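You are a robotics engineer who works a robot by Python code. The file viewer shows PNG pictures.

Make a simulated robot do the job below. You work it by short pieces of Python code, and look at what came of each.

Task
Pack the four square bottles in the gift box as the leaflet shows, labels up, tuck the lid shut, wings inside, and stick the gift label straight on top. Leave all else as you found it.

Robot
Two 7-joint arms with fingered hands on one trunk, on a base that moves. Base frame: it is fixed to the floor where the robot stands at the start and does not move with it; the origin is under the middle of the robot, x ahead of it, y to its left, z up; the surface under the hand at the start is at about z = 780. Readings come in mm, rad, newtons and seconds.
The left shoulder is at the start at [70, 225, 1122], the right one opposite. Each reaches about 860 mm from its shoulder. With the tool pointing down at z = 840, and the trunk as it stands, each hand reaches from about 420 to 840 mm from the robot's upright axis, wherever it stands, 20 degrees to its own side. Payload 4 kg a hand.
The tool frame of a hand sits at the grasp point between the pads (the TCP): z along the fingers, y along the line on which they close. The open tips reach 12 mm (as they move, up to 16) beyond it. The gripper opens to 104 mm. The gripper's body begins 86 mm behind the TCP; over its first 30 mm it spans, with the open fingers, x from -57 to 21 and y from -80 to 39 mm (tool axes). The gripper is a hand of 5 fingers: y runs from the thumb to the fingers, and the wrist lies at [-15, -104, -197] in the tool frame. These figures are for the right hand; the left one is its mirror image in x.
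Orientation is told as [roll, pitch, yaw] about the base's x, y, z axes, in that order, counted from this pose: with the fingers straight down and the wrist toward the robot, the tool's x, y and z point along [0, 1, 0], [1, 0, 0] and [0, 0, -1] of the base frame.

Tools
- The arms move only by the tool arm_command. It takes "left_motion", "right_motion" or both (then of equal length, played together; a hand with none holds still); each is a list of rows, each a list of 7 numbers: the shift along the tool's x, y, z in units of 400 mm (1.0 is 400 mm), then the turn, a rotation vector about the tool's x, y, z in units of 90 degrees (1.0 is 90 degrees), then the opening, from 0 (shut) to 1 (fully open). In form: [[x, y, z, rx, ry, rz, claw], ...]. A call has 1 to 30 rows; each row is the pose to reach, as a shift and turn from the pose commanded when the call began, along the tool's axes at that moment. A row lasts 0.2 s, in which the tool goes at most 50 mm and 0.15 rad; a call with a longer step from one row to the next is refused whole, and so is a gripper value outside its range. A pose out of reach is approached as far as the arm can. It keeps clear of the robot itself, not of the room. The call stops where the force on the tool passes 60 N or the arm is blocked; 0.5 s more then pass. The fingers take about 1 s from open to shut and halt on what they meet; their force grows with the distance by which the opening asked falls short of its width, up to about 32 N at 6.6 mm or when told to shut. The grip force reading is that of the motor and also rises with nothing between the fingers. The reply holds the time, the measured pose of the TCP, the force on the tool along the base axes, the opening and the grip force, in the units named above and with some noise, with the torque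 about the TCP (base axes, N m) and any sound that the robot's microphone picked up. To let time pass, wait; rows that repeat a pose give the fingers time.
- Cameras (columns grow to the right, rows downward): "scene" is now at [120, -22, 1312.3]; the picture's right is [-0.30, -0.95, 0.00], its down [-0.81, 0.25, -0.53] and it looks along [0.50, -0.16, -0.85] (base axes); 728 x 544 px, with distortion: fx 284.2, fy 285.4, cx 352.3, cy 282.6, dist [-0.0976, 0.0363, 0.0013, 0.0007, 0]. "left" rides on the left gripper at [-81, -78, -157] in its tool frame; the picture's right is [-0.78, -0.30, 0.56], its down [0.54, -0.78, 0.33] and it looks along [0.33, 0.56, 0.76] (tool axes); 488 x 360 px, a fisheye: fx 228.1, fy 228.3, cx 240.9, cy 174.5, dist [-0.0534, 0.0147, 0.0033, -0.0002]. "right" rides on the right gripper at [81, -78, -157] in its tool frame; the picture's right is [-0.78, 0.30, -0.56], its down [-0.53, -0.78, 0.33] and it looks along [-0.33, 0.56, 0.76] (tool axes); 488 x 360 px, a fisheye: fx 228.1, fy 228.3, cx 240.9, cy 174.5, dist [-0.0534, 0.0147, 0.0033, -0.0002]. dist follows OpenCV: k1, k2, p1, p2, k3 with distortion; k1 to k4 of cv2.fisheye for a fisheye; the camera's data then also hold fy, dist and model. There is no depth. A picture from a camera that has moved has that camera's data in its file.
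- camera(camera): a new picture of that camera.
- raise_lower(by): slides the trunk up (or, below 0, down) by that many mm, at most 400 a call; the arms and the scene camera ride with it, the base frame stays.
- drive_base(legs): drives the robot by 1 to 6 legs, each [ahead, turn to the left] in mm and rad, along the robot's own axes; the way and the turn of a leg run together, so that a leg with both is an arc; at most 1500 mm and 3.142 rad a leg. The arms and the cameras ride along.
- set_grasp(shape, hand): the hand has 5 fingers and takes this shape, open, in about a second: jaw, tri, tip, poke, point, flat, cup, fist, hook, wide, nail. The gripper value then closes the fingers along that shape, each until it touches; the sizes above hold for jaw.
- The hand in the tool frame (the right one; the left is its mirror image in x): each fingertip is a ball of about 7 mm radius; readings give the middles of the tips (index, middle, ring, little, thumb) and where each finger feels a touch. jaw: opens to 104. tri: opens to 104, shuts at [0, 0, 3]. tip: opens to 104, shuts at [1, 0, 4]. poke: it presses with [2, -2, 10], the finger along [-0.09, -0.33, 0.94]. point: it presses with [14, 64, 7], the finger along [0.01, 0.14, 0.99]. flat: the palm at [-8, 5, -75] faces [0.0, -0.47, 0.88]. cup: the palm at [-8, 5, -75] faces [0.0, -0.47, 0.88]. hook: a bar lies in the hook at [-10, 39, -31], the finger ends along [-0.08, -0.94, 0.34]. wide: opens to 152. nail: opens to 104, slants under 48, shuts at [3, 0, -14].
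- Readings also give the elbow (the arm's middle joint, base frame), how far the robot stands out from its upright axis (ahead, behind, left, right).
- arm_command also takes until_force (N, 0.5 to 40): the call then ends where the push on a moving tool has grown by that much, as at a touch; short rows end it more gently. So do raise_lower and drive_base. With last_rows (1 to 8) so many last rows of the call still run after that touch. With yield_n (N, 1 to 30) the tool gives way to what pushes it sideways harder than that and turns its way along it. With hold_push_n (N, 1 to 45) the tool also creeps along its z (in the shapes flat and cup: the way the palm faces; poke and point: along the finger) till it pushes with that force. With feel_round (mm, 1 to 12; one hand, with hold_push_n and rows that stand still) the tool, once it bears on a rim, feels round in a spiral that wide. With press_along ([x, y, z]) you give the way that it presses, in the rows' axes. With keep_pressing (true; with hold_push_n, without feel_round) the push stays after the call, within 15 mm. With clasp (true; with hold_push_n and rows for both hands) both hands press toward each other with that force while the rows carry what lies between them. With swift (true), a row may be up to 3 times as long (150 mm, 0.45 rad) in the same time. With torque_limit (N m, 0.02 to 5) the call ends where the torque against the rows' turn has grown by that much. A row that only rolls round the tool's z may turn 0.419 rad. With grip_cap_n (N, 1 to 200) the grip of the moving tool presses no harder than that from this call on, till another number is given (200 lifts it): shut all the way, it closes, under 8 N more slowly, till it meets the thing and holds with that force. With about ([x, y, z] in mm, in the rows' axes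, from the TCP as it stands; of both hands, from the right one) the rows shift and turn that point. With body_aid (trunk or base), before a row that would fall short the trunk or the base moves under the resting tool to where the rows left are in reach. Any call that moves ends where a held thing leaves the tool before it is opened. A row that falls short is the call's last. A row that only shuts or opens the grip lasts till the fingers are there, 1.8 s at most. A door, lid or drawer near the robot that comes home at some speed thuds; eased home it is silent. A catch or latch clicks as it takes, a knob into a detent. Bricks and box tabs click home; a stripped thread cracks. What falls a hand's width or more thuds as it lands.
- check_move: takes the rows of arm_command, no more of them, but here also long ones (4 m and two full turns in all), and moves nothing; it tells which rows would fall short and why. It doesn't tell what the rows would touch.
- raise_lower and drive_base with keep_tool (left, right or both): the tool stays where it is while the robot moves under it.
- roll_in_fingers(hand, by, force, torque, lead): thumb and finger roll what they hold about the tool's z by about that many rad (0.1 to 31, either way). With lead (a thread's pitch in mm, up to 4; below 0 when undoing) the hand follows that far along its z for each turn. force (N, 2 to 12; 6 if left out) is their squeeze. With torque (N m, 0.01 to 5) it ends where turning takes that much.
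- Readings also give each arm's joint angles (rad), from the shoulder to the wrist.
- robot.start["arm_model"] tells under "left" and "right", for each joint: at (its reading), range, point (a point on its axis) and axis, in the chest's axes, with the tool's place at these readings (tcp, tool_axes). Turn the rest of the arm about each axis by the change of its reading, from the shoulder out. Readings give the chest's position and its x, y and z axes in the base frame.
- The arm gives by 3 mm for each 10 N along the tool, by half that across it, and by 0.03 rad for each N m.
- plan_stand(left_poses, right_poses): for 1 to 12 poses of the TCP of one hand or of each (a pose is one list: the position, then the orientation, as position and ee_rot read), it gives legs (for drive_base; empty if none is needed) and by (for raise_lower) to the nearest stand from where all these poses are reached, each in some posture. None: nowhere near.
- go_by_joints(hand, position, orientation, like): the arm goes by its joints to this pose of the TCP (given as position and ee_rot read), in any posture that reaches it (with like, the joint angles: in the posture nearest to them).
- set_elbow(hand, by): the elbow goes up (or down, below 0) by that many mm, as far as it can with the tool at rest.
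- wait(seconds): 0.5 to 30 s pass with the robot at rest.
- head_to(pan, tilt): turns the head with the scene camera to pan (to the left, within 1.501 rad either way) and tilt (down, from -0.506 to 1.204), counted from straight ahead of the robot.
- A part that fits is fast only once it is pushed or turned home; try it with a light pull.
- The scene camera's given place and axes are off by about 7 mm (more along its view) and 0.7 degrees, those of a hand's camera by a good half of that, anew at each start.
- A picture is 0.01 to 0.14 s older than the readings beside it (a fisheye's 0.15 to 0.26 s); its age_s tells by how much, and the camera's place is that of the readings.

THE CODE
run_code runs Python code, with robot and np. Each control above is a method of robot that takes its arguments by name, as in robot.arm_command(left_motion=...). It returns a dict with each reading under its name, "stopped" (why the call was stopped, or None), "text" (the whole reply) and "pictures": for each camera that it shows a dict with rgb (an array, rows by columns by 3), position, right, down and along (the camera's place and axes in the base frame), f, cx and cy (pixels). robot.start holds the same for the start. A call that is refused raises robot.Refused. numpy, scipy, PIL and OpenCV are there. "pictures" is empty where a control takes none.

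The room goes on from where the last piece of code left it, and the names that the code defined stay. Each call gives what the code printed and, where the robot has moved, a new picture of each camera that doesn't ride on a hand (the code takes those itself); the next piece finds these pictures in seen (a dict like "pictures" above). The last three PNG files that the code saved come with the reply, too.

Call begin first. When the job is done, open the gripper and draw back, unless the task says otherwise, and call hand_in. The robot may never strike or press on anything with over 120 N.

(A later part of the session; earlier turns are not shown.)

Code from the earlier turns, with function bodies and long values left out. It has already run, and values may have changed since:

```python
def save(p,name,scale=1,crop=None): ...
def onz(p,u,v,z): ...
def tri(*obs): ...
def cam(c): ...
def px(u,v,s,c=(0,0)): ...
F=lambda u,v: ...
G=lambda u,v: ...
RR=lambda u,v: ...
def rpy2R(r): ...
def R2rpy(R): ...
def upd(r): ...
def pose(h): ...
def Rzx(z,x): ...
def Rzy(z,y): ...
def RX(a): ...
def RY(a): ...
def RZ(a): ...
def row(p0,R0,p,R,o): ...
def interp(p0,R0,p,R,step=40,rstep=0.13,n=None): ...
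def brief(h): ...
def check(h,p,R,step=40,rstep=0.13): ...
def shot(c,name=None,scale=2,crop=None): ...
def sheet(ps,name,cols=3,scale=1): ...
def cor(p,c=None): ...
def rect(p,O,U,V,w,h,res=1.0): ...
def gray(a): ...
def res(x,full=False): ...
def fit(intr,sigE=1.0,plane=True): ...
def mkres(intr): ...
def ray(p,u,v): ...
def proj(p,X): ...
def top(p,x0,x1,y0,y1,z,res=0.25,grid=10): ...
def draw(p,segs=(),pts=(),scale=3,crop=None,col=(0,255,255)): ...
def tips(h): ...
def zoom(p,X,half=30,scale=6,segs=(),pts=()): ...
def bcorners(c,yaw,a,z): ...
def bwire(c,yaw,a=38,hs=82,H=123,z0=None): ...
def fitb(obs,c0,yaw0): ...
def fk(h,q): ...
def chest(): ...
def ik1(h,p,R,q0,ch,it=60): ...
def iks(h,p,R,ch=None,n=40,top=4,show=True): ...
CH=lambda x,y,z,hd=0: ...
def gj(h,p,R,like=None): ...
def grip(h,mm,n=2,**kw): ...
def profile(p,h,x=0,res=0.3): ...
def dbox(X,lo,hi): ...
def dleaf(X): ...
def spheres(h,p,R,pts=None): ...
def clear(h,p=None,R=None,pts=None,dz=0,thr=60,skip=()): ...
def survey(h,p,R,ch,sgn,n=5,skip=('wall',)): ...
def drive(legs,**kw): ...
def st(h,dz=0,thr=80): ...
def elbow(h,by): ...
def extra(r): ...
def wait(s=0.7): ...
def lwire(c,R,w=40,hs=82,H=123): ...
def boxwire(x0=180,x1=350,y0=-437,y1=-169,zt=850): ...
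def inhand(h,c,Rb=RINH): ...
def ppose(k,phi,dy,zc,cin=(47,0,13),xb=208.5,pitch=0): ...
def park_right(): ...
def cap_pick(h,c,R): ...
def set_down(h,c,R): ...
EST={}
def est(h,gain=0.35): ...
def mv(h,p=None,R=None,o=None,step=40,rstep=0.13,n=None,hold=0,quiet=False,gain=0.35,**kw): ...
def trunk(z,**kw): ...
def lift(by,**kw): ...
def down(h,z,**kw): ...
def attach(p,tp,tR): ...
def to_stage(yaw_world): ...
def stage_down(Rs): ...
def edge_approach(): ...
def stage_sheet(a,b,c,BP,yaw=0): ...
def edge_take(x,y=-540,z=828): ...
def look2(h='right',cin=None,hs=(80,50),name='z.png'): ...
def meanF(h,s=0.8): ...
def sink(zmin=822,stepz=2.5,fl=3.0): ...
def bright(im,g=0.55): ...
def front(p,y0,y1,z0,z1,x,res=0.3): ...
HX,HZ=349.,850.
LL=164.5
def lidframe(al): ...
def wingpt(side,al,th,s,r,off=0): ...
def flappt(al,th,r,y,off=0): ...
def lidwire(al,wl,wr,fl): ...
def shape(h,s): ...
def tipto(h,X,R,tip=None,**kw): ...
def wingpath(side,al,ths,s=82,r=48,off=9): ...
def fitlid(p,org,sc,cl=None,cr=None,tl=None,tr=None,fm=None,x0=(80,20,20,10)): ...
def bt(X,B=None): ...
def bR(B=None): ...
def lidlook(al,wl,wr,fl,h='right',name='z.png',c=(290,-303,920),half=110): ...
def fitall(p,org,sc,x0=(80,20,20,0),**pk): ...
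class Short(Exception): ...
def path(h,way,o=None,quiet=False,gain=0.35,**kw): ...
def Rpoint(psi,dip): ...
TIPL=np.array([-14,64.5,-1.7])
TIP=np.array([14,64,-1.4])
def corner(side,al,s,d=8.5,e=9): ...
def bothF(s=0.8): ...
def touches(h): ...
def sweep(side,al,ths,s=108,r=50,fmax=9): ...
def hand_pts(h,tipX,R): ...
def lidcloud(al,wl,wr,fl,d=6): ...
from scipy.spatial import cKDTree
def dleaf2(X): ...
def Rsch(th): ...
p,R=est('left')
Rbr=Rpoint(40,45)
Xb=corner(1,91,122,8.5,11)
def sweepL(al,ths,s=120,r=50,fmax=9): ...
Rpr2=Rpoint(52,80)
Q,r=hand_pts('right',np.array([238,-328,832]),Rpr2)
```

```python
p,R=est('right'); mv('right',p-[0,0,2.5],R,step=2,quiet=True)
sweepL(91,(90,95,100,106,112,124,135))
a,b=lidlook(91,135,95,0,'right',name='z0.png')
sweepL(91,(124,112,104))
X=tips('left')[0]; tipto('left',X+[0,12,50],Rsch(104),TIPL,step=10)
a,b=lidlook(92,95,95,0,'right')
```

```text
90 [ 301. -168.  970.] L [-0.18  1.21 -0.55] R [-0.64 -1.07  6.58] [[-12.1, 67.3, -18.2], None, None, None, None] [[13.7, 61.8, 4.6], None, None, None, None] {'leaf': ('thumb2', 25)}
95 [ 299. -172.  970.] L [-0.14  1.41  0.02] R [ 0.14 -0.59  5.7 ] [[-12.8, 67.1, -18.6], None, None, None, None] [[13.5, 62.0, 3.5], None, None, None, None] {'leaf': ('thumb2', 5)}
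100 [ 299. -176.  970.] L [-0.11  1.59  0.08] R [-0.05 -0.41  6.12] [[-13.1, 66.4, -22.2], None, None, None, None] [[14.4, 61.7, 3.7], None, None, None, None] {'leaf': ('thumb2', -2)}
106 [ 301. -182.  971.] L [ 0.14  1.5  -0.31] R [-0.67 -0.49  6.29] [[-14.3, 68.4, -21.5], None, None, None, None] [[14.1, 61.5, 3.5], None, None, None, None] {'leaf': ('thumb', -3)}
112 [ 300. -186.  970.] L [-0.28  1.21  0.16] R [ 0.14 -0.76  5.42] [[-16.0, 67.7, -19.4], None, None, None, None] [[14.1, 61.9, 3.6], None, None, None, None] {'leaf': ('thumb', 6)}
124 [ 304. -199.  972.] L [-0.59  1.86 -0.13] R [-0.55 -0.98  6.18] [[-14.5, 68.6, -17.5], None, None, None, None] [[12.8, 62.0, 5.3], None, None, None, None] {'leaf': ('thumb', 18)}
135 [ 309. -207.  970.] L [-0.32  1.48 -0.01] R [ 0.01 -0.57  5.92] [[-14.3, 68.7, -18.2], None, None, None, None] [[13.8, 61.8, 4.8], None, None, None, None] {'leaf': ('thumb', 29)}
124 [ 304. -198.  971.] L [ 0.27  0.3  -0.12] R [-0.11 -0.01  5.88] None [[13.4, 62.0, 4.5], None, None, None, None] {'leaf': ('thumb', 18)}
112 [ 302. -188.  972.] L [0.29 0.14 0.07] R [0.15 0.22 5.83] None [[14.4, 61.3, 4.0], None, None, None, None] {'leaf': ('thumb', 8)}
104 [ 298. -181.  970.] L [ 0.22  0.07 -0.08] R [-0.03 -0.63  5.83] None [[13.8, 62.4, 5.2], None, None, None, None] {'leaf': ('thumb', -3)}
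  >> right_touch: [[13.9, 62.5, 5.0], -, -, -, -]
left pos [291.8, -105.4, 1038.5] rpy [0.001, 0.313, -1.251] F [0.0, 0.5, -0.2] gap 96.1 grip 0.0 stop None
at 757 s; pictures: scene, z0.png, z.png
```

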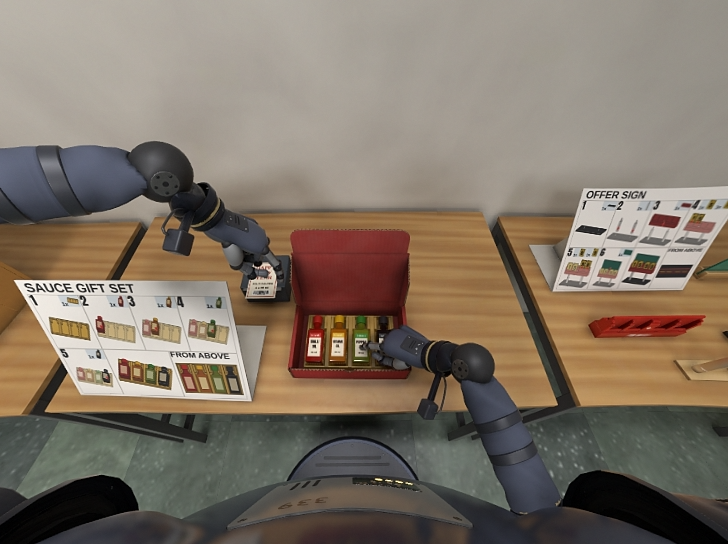

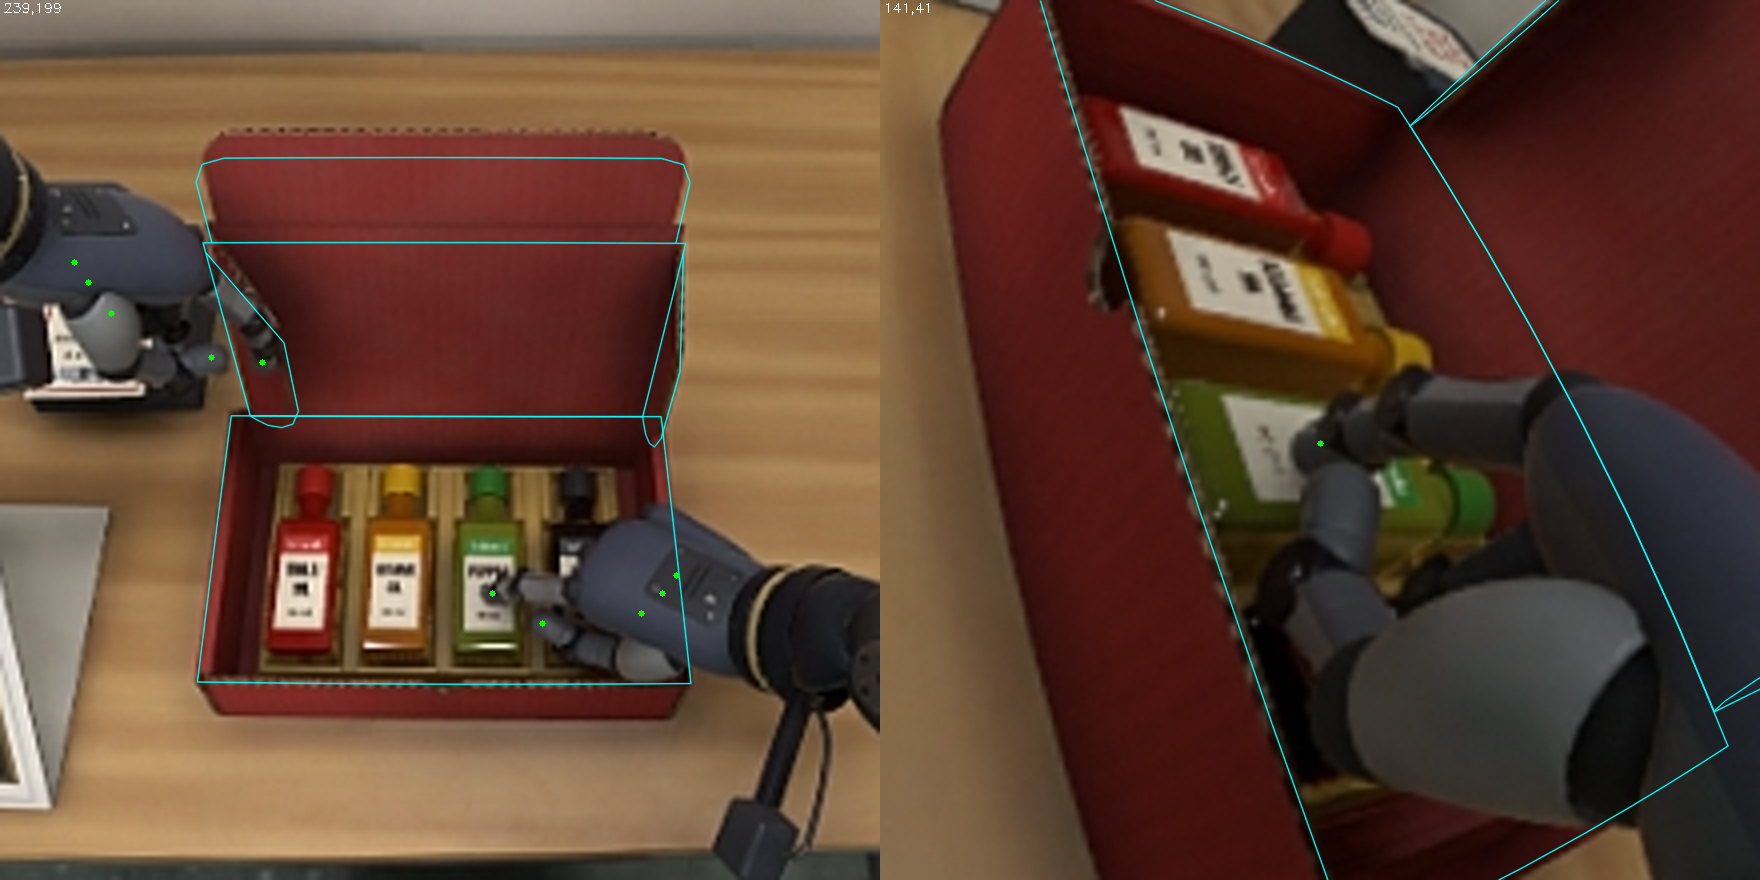

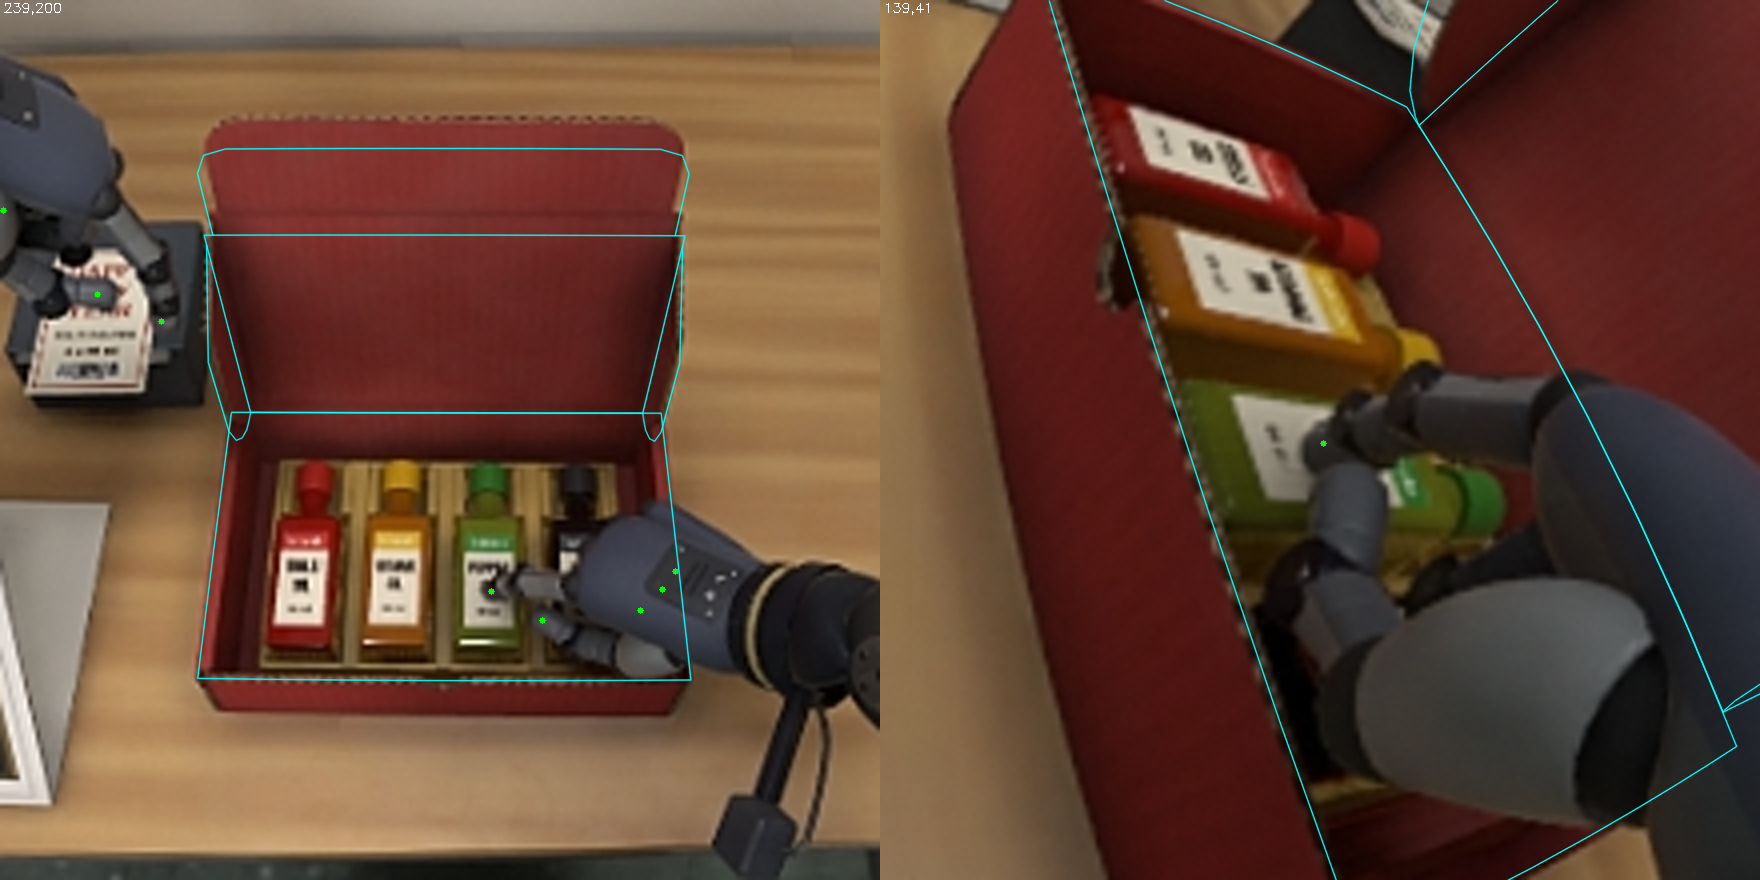

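```python
x=fitall(b,(239,200),4,x0=(95,95,95,0),FL=(197,680),FR=(692,680),cl=(208,212),cr=(683,212),fm=(445,124),bFL=(218,713),bFR=(671,714)); BX=x[:3].copy(); AL=x[3]
tipto('left',X+[10,12,150],Rsch(104),TIPL,step=20)
def Rfl(th): return bR()@RY(12-0.3*th)@Rpoint(-90,90)
tipto('left',bt(flappt(AL,-10,50,-285,9))+[0,0,70],Rfl(0),TIPL,step=20); st('left')
p,R=est('right'); mv('right',p+[0,0,70],R,step=15)
Rbf=Rpoint(30,22)
_,n=lidframe(AL); Xb=bt(wingpt(1,AL,0,LL-12,-135)+8.5*n); print(Xb)
Q,r=hand_pts('right',Xb,Rbf); print('to lid',(cKDTree(lidcloud(AL,95,95,75)).query(Q)[0]-r).round())
print(check('right',Xb+[-50,0,0]-Rbf@TIP,Rbf))
```

```text
box [-1.593  3.09  -0.878] lid,wl,wr,flap [97.606 95.    95.     4.96 ] res 0.65
  >> right_touch: [[14.3, 62.1, 4.2], -, -, -, -]
left pos [301.2, -107.4, 1139.1] rpy [0.001, 0.313, -1.253] F [0.3, -0.2, 0.5] gap 96.1 grip 0.1 stop None
  >> right_touch: [[14.3, 61.9, 4.0], -, -, -, -]
left pos [409.2, -219.6, 1121.8] rpy [-0.217, 0.003, -1.585] F [-0.1, 0.9, -0.7] gap 96.1 grip 0.1 stop None
  q [1.705, 0.506, -1.689, 1.203, 2.335, -1.319, -0.902] elbow [218.3, 66.1, 1310.8] chest z 1272.6 {'lid': ('fing', 57)}
right pos [211.1, -385.4, 884.6] rpy [0.003, -0.172, 0.906] F [0.5, 0.1, -0.4] gap 96.2 grip 0.0 stop None
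[ 358.957 -314.876 1002.283]
to lid [ 10.  17.  28.  32.  33.  49.  40.  35.  25.  21.  16.  -4.  17.  11.  26.  51.  95. 129. 128. 152.]
every row is in reach
right fingertips at the last pose, as now bent (base frame): [[309.0, -314.0, 1002.0], [251.0, -375.0, 959.0], [254.0, -391.0, 958.0], [257.0, -403.0, 959.0], [275.0, -329.0, 982.0]]
at 762 s; pictures: scene
```

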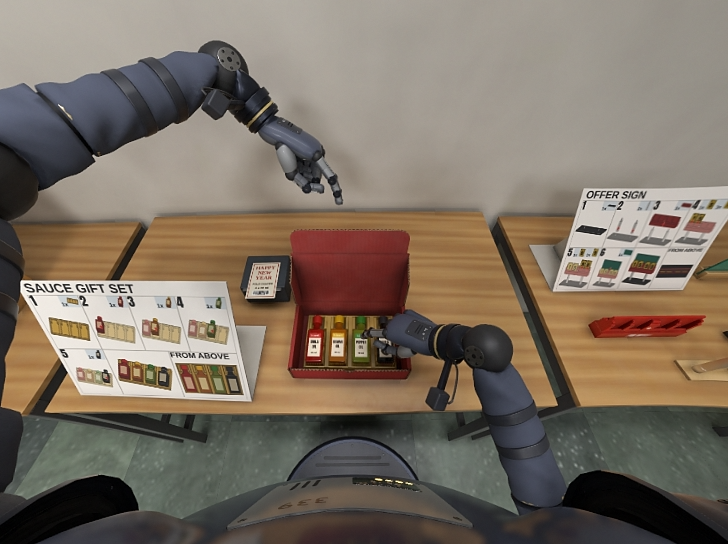

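```python
AL=96.3
Rbf=Rpoint(18,22)
_,n=lidframe(AL); Xb=bt(wingpt(1,AL,0,LL-12,-112)+8.5*n); print(Xb)
Q,r=hand_pts('right',Xb,Rbf); print('to lid',(cKDTree(lidcloud(AL,95,95,75)).query(Q)[0]-r).round())
tipto('right',[255,-305,985],Rpoint(40,60),TIP,step=20); st('right')
tipto('right',Xb+[-45,0,0],Rbf,TIP,step=15,rstep=0.08); st('right')
tipto('right',Xb+[-8,0,0],Rbf,TIP,step=10,quiet=True); tipto('right',Xb,Rbf,TIP,step=3); print(tips('right')[0],touches('right'))
tipto('left',bt(flappt(AL,-10,50,-285,9)),Rfl(0),TIPL,step=10,until_force=4); print(tips('left')[0])
a,b=lidlook(AL,95,95,0,'left')
```

```text
[ 355.836 -291.826 1002.512]
to lid [ 10.  18.  30.  35.  37.  56.  71.  78.  28.  30.  36.  34.  34.  52.  62.  81. 118. 158. 164. 188.]
right pos [222.3, -348.5, 951.8] rpy [0.0, -0.514, 0.696] F [-0.4, 0.2, -0.9] gap 96.2 grip 0.0 stop None
  q [-0.414, 0.073, -0.222, 2.412, -2.62, 0.951, 2.597] elbow [-195.6, -543.6, 961.6] chest z 1272.0 {'lid': ('fing3', 73), 'box': ('thumb', 71)}
right pos [292.6, -311.9, 941.1] rpy [-0.009, -1.188, 0.323] F [-0.4, -1.0, 0.8] gap 96.2 grip 0.0 stop None
  q [-0.269, 0.234, -0.649, 1.868, -2.293, -0.482, 2.269] elbow [-151.9, -587.5, 954.5] chest z 1272.5 {'lid': ('fing', 27), 'box': ('thumb', 45)}
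right pos [338.3, -312.4, 942.3] rpy [-0.008, -1.188, 0.323] F [0.4, -0.3, -0.5] gap 96.2 grip 0.0 stop None
[ 356.03  -291.069 1000.827] None
left pos [403.4, -218.3, 1053.9] rpy [-0.21, 0.003, -1.582] F [0.3, 0.1, -0.3] gap 96.1 grip 0.0 stop None
[ 388.961 -280.954 1057.866]
at 772 s; pictures: scene, z.png
```

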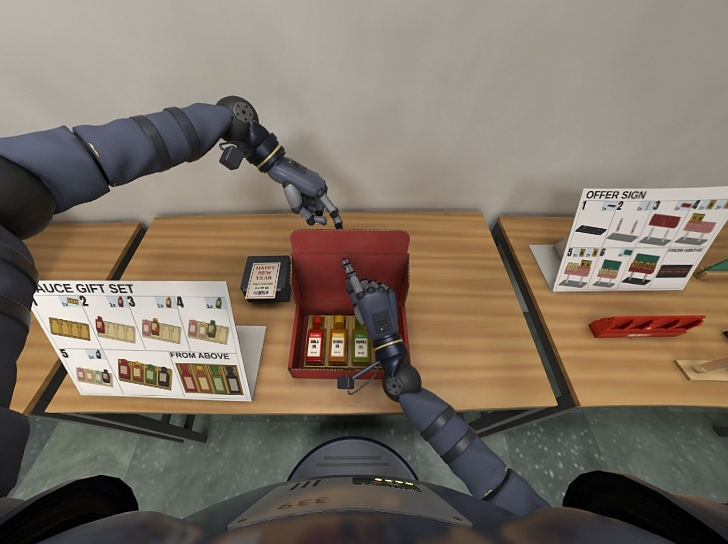

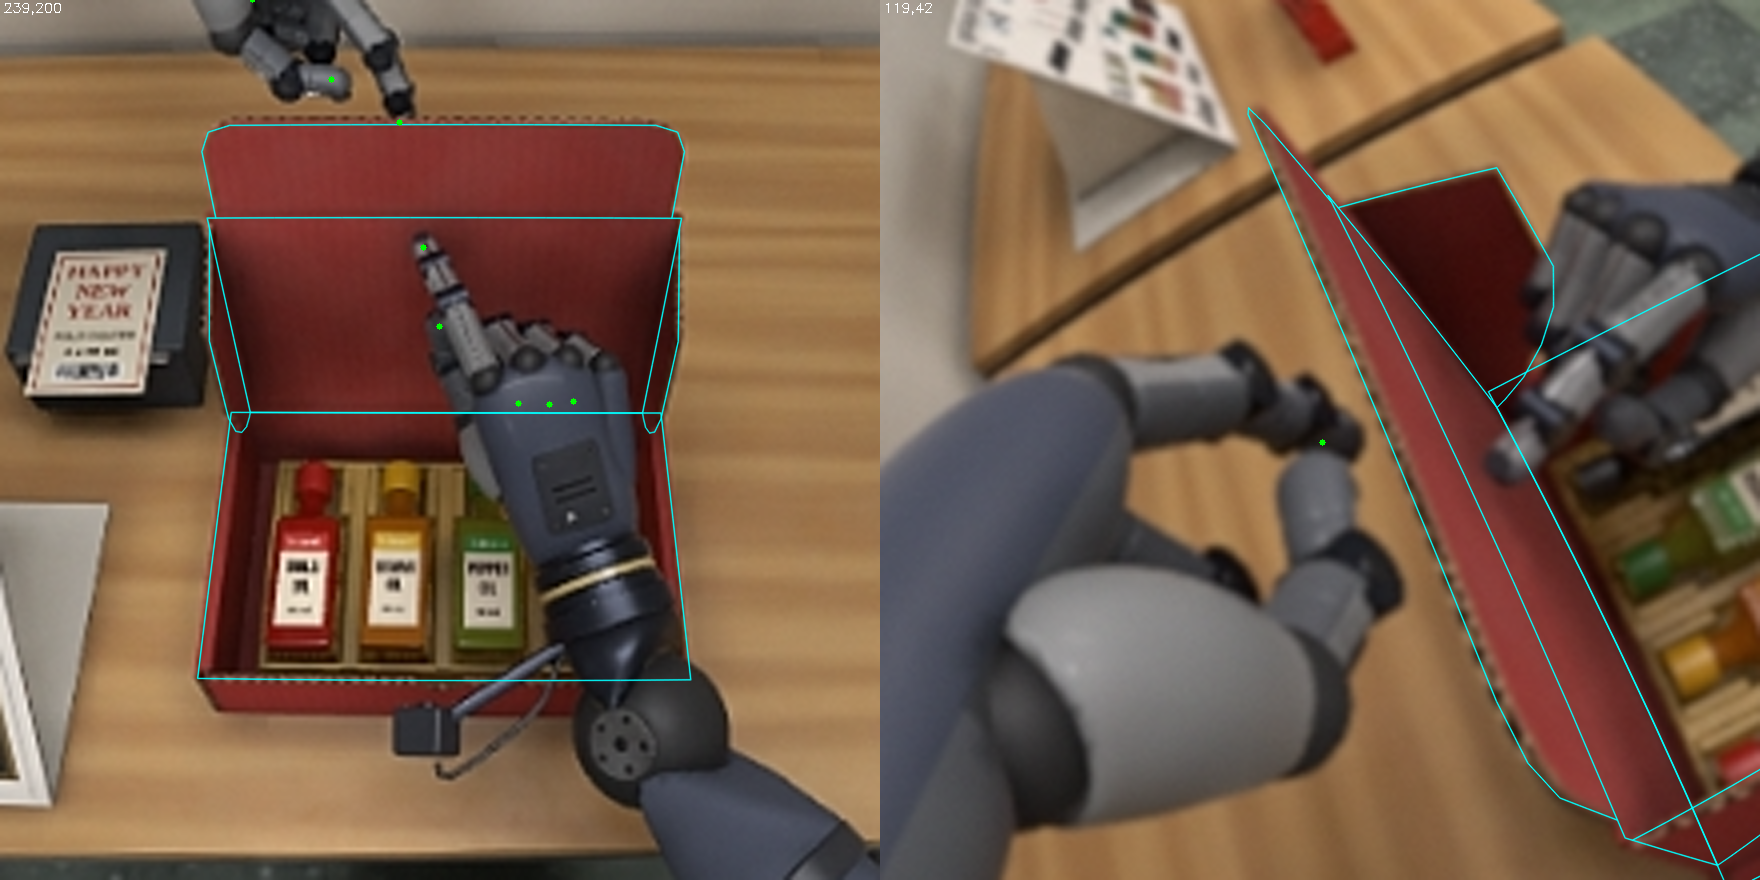

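```python
def sweepF(al,ths,r=48,fmax=10,y=-285):
    for th in ths:
        rr=tipto('left',bt(flappt(al,th,r,y,8.5)),Rfl(th),TIPL,step=4,rstep=0.06,quiet=True,until_force=fmax); fl,fr=bothF(0.6)
        print(th,tips('left')[0].round(),'L',fl,'R',fr,touches('left'),touches('right'))
        if rr['stopped']: break
sweepF(95.7,(3,15,30,45,58,70,82))
a,b=lidlook(95.7,95,95,82,'left')
```

```text
3 [ 374. -282. 1058.] L [ 1.   -0.13 -0.12] R [-1.44  0.47 -0.23] [[-19.1, 61.9, 0.6], None, None, None, None] [[11.5, 68.9, 5.0], None, None, None, None]
15 [ 368. -283. 1059.] L [ 4.01  0.15 -0.81] R [-5.61 -0.19 -0.36] [[-18.6, 65.7, 4.1], None, None, None, None] [[10.0, 69.2, 5.4], None, None, None, None]
30 [ 357. -283. 1060.] L [ 7.41  0.47 -0.57] R [-9.27 -1.14 -0.8 ] [[-18.1, 66.1, 4.6], None, None, None, None] [[9.1, 68.5, 5.1], None, None, None, None]
45 [ 341. -281. 1055.] L [6.84 0.64 1.5 ] R [-8.81 -1.34 -1.56] [[-20.3, 69.8, 4.5], None, None, None, None] [[11.3, 69.0, 5.1], None, None, None, None]
58 [ 329. -283. 1052.] L [ 5.06 -0.34  3.26] R [-7.06 -0.48 -1.39] [[-18.8, 69.2, 5.1], None, None, None, None] [[9.4, 68.4, 4.9], None, None, None, None]
70 [ 324. -283. 1042.] L [ 3.93 -1.42  3.42] R [-5.01  0.3  -1.01] [[-19.3, 68.5, 5.6], None, None, None, None] [[9.8, 68.9, 4.7], None, None, None, None]
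82 [ 319. -282. 1034.] L [ 2.21 -1.39  4.04] R [-4.01  0.64 -0.59] [[-19.3, 67.3, 4.2], None, None, None, None] [[9.5, 69.8, 5.0], None, None, None, None]
at 785 s; pictures: scene, z.png
```

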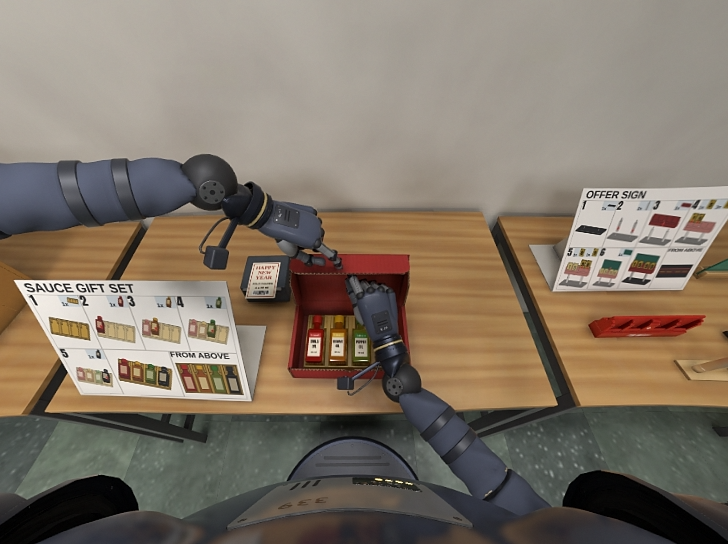

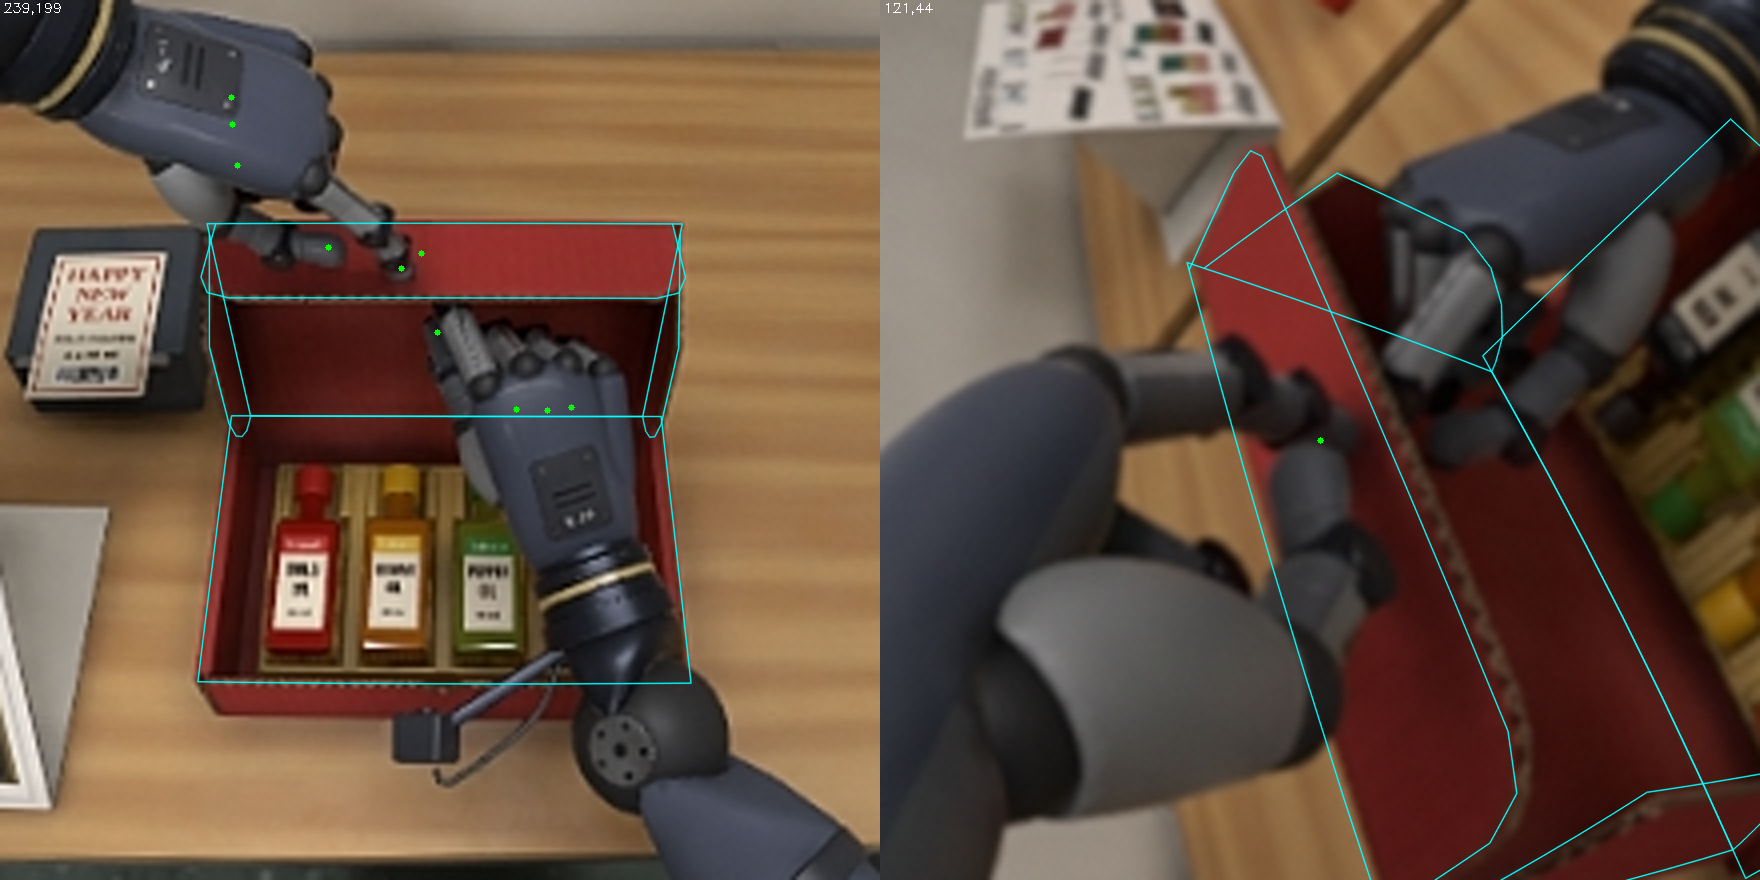

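```python
tipto('right',Xb+[-12,0,-10],Rbf,TIP,step=3,quiet=True); print(bothF())
tipto('right',Xb+[-90,0,-45],Rbf,TIP,step=12); st('right')
sweepF(95,(92,104,116),r=47)
a,b=lidlook(95,95,95,116,'left')
```

```text
(array([-0.68,  0.65,  3.84]), array([ 0.05, -0.05,  0.12]))
  >> left_touch: [[-18.9, 68.1, 5.4], -, -, -, -]
right pos [249.2, -312.5, 897.0] rpy [-0.003, -1.182, 0.318] F [0.1, -1.0, 0.4] gap 95.7 grip 0.1 stop None
  q [-0.293, 0.314, -0.775, 1.773, -2.316, -0.693, 2.313] elbow [-163.7, -611.0, 963.3] chest z 1272.6 {'lid': ('fing', 70), 'table': ('wrist', 60), 'box': ('thumb', 1)}
92 [ 313. -281. 1024.] L [-0.63  0.67  3.98] R [ 0.17 -0.2  -0.27] [[-17.2, 66.5, 6.3], None, None, None, None] None
104 [ 313. -281. 1015.] L [-0.16  0.6   4.04] R [0.28 0.36 0.12] [[-17.2, 66.8, 5.3], None, None, None, None] None
116 [ 313. -280. 1005.] L [-0.32 -1.04  4.59] R [0.04 0.29 0.15] [[-16.7, 65.5, 5.7], None, None, None, None] None
at 795 s; pictures: scene, z.png
```

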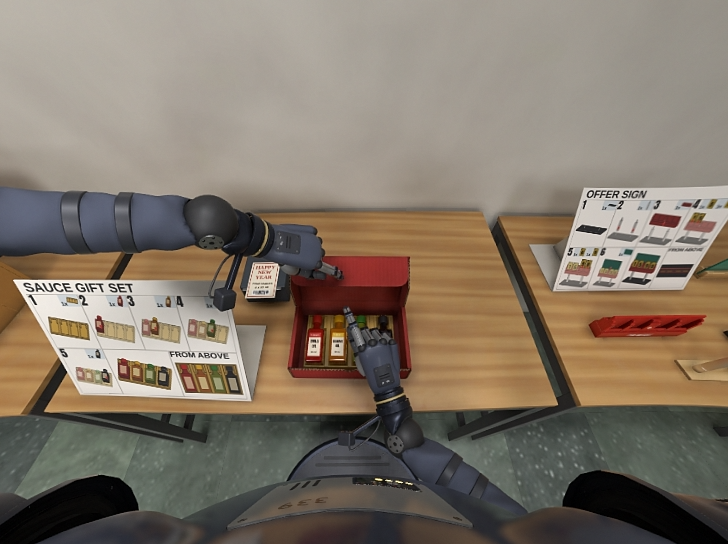

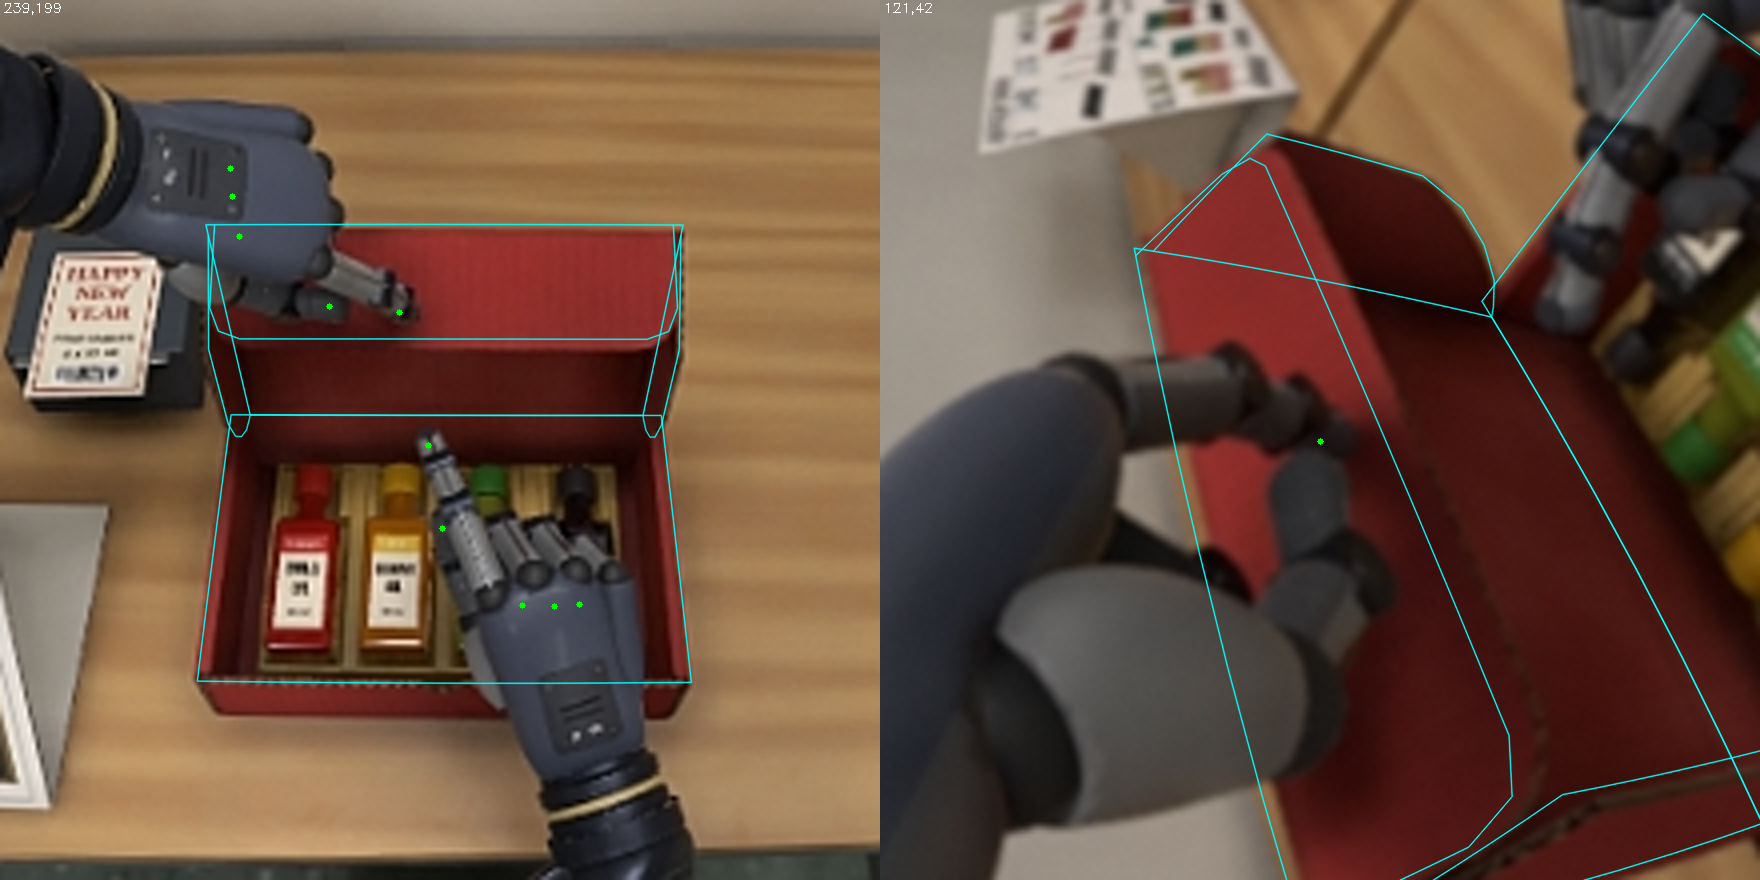

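```python
sweepF(94.5,(124,131,137),r=47)
a,b=lidlook(94.5,95,95,138,'left',name='z0.png')
sweepF(94.5,(125,112,100,90),r=47)
X=tips('left')[0]; tipto('left',X+[-5,0,25],Rfl(90),TIPL,step=10)
a,b=lidlook(94.5,95,95,100,'left')
```

```text
124 [ 316. -282.  997.] L [-0.77 -0.11  5.34] R [-0.05  0.07 -0.04] [[-10.6, 66.1, 4.9], None, None, None, None] None
131 [ 320. -280.  993.] L [-0.8   0.15  6.02] R [ 0.14  0.08 -0.25] [[-11.3, 66.7, 5.3], None, None, None, None] None
137 [ 320. -282.  987.] L [-0.86 -0.43  4.49] R [-0.03 -0.07  0.06] [[-11.0, 67.0, 4.5], None, None, None, None] None
125 [ 318. -282.  993.] L [-0.87 -0.44  2.8 ] R [ 0.28  0.04 -0.16] [[-11.9, 63.9, 5.7], None, None, None, None] None
112 [ 316. -281. 1004.] L [-0.77 -0.18  1.18] R [ 0.05 -0.08  0.02] [[-14.3, 63.9, 4.7], None, None, None, None] None
100 [ 315. -282. 1014.] L [-0.09  0.27  0.41] R [ 0.02 -0.12  0.22] None None
90 [ 315. -283. 1023.] L [-0.46 -0.32 -0.18] R [-0.07 -0.19  0.1 ] None None
left pos [325.2, -218.5, 1049.3] rpy [0.261, 0.002, -1.586] F [-0.5, 0.2, 0.8] gap 95.9 grip 0.1 stop None
at 807 s; pictures: scene, z0.png, z.png
```

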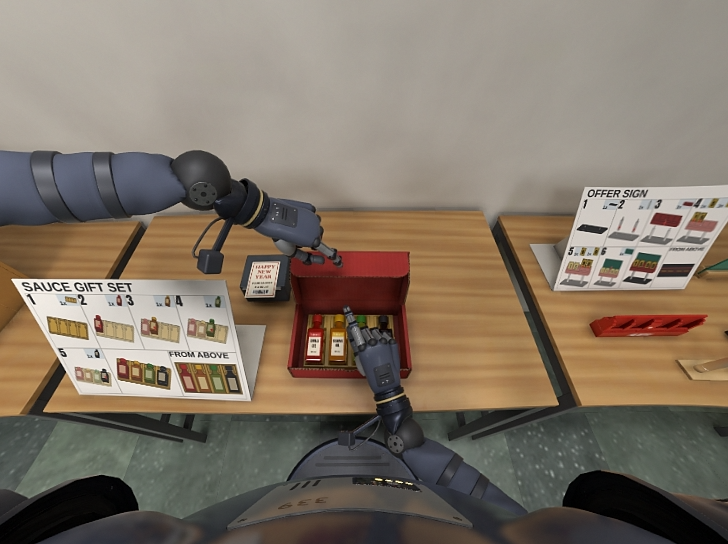

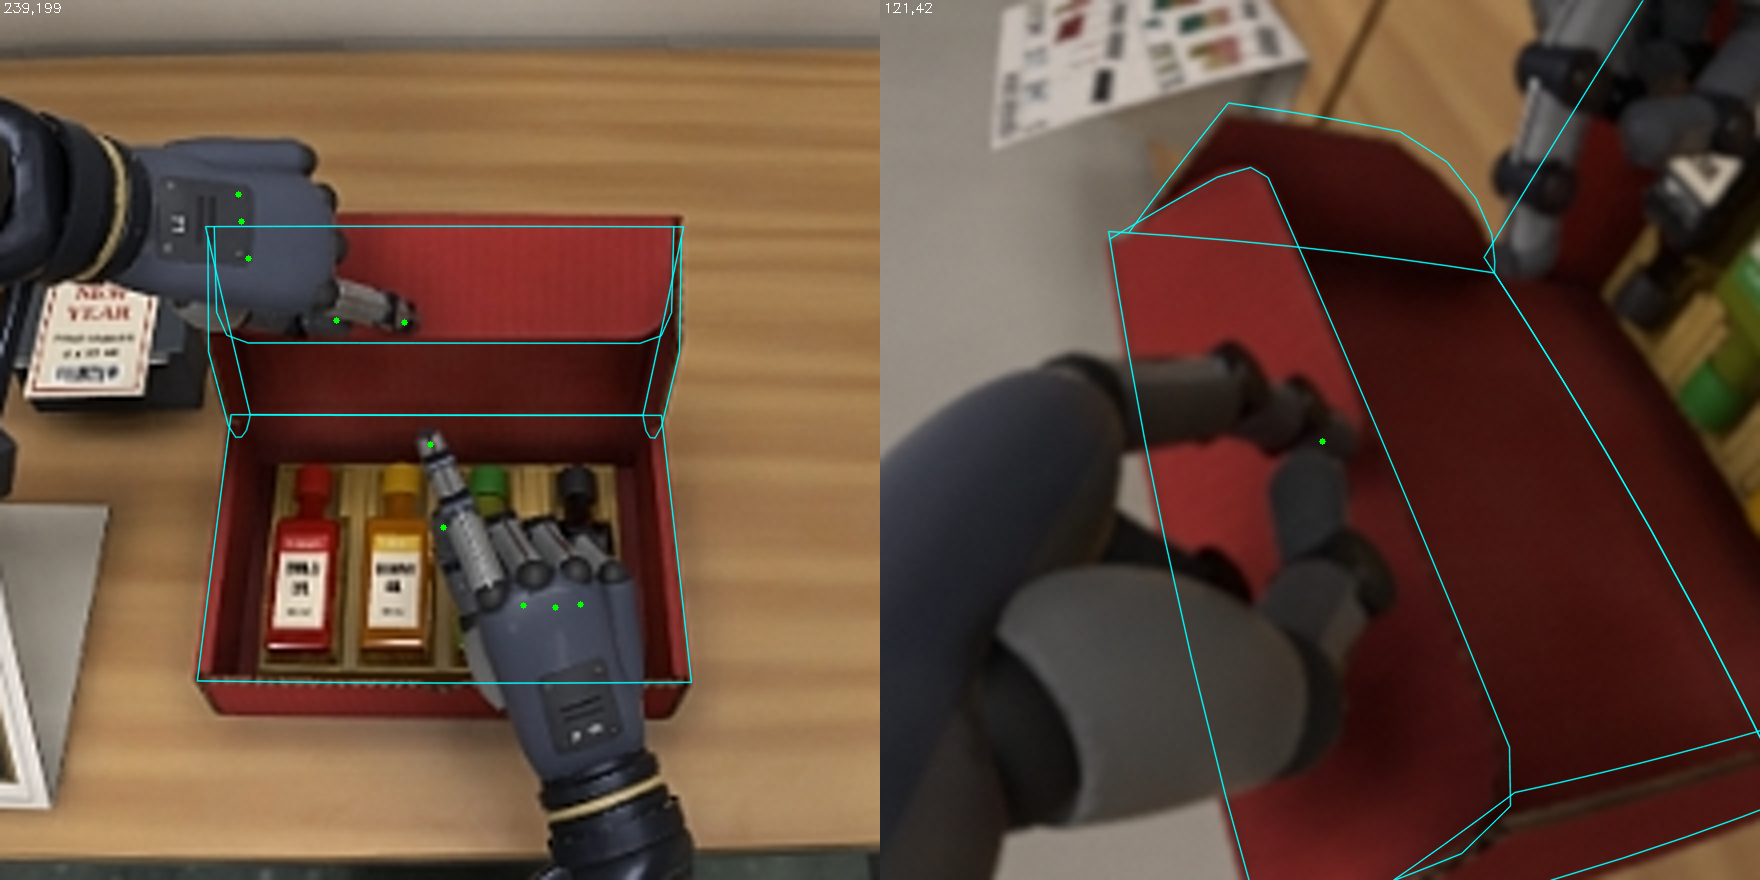

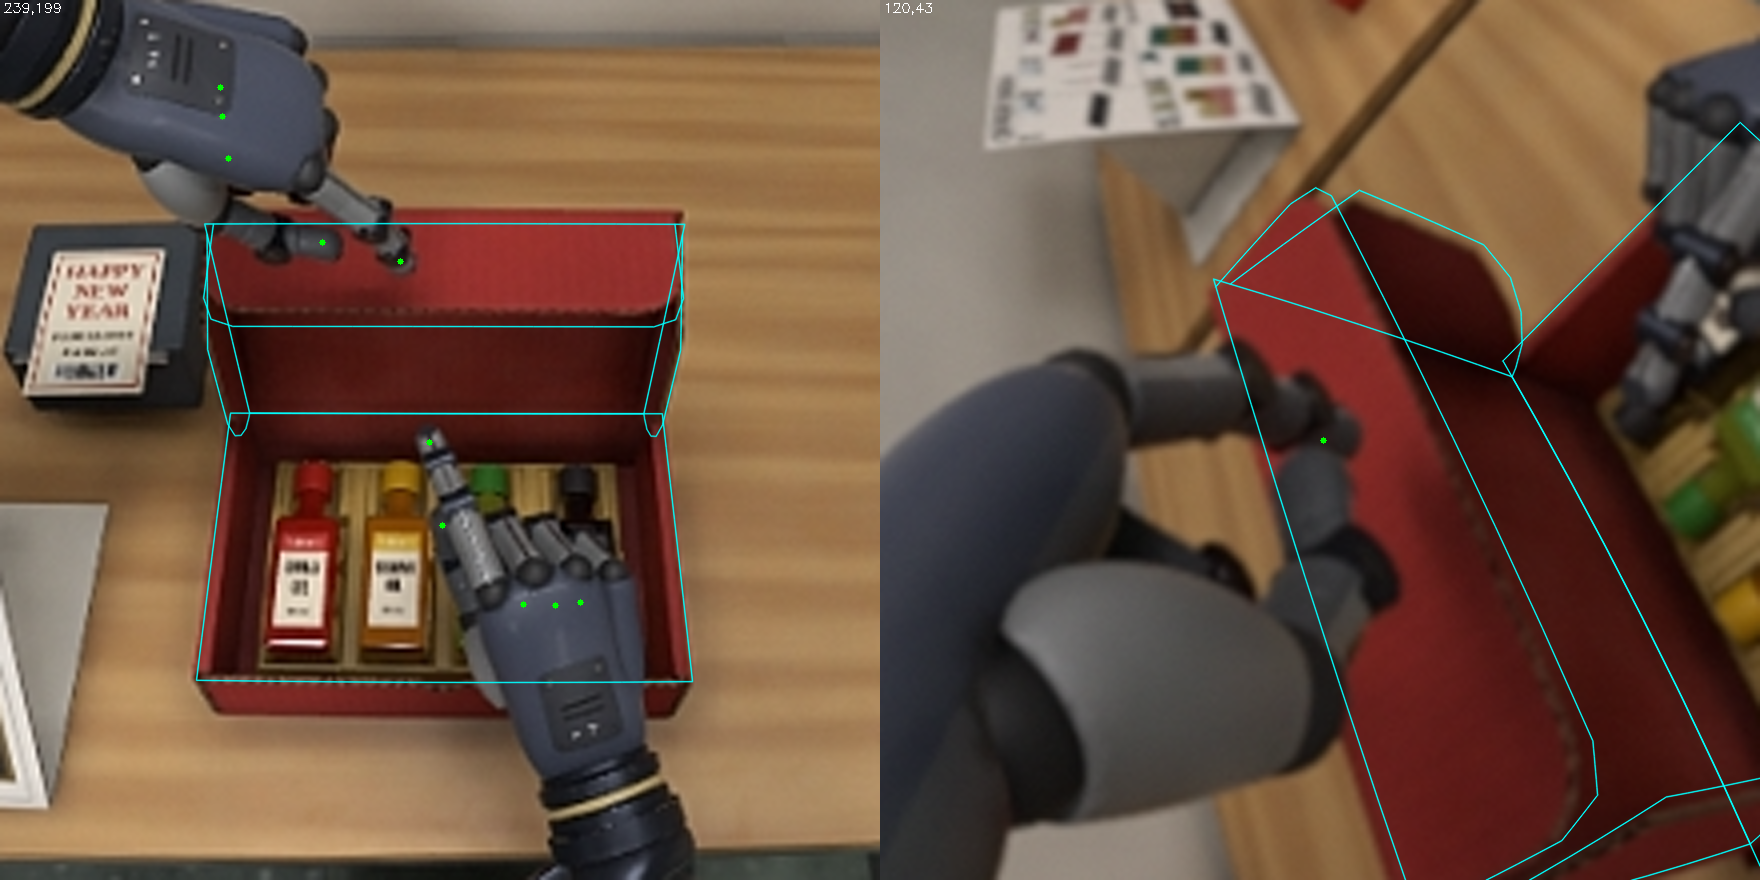

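```python
tipto('right',[225,-330,965],Rpoint(25,50),TIP,step=15,rstep=0.08); st('right')
X=tips('left')[0]; tipto('left',X+[0,0,20],Rfl(60),TIPL,step=10)
EST.clear(); drive([[-70,0]]); st('left'); st('right'); print(tips('left')[0],tips('right')[0])
Rg_=Rpoint(25,50)
tipto('right',[150,-345,900],Rg_,TIP,step=15)
tipto('right',[155,-340,838],Rg_,TIP,step=10,until_force=4)
tipto('right',bt([181-10,-343,838]),Rg_,TIP,step=3,until_force=2.5); st('right'); print(tips('right')[0])
def lidpt(al,s,y,off=8.5):
    e,n=lidframe(al); return bt(np.array([HX,y,HZ])+s*e-off*n)
def Rcl(al): return bR()@RY(14*np.clip((al-40)/55,0,1))@Rpoint(-68,90)
AL=96.5
for al in (96,80,60,40,20,0):
    Q,r=hand_pts('left',lidpt(al,150,-300),Rcl(al)); print(al,round((cKDTree(lidcloud(al,95,95,98)).query(Q)[0]-r).min()),round((dleaf2(Q)-r).min()),end=' | ')
tipto('left',lidpt(AL,150,-300,22)+[0,0,60],Rcl(AL),TIPL,step=15); st('left')
tipto('left',lidpt(AL,150,-300,18),Rcl(AL),TIPL,step=8,until_force=3)
a,b=lidlook(AL,95,95,98,'right')
```

```text
right pos [187.9, -363.3, 921.8] rpy [-0.004, -0.697, 0.436] F [0.0, 0.0, 0.5] gap 95.7 grip 0.1 stop None
  q [-0.796, -0.101, -0.192, 2.339, -2.323, 0.426, 2.068] elbow [-302.4, -485.7, 1025.0] chest z 1272.2 {'box': ('thumb', 38)}
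left pos [324.5, -216.5, 1064.6] rpy [0.104, 0.007, -1.586] F [-0.2, -0.4, -0.2] gap 95.9 grip 0.1 stop None
base [-223.4, -296.5, -0.005] [-218.7, -298.9, 1271.8] None
  q [1.784, 0.799, -1.866, 1.911, 1.963, -0.796, -0.679] elbow [89.3, 148.8, 1316.8] chest z 1271.8 {'lid': ('fing3', 47)}
  q [-0.796, -0.101, -0.194, 2.337, -2.321, 0.424, 2.066] elbow [-372.0, -487.8, 1029.2] chest z 1271.8 {}
[ 241.865 -278.585 1063.255] [ 157.035 -329.609  962.274]
right pos [111.5, -380.2, 857.3] rpy [-0.001, -0.699, 0.433] F [0.1, -0.7, 0.7] gap 95.7 grip 0.1 stop None
right pos [116.4, -372.6, 796.3] rpy [-0.001, -0.699, 0.433] F [0.3, -0.5, -0.8] gap 95.7 grip 0.0 stop None
right pos [130.5, -369.9, 796.3] rpy [-0.002, -0.698, 0.443] F [0.3, 0.0, -0.1] gap 95.7 grip 0.0 stop None
  q [-0.522, 0.356, -0.485, 1.883, -2.084, -0.154, 2.154] elbow [-290.4, -629.6, 991.7] chest z 1272.1 {'table': ('thumb', -14), 'box': ('fing', 11)}
[ 168.031 -337.924  837.254]
96 4 137 | 80 7 114 | 60 11 94 | 40 14 89 | 20 19 88 | 0 23 74 | left pos [376.3, -232.8, 1057.2] rpy [-0.231, 0.091, -1.214] F [0.5, 0.3, 1.0] gap 95.9 grip 0.0 stop None
  q [1.667, 0.456, -1.815, 1.176, 2.231, -1.058, -0.595] elbow [157.3, 53.3, 1295.4] chest z 1274.0 {'lid': ('thumb', -4)}
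left pos [372.1, -232.5, 997.3] rpy [-0.229, 0.091, -1.214] F [0.0, -0.7, 1.0] gap 95.9 grip 0.1 stop None
at 823 s; pictures: scene, z.png
```

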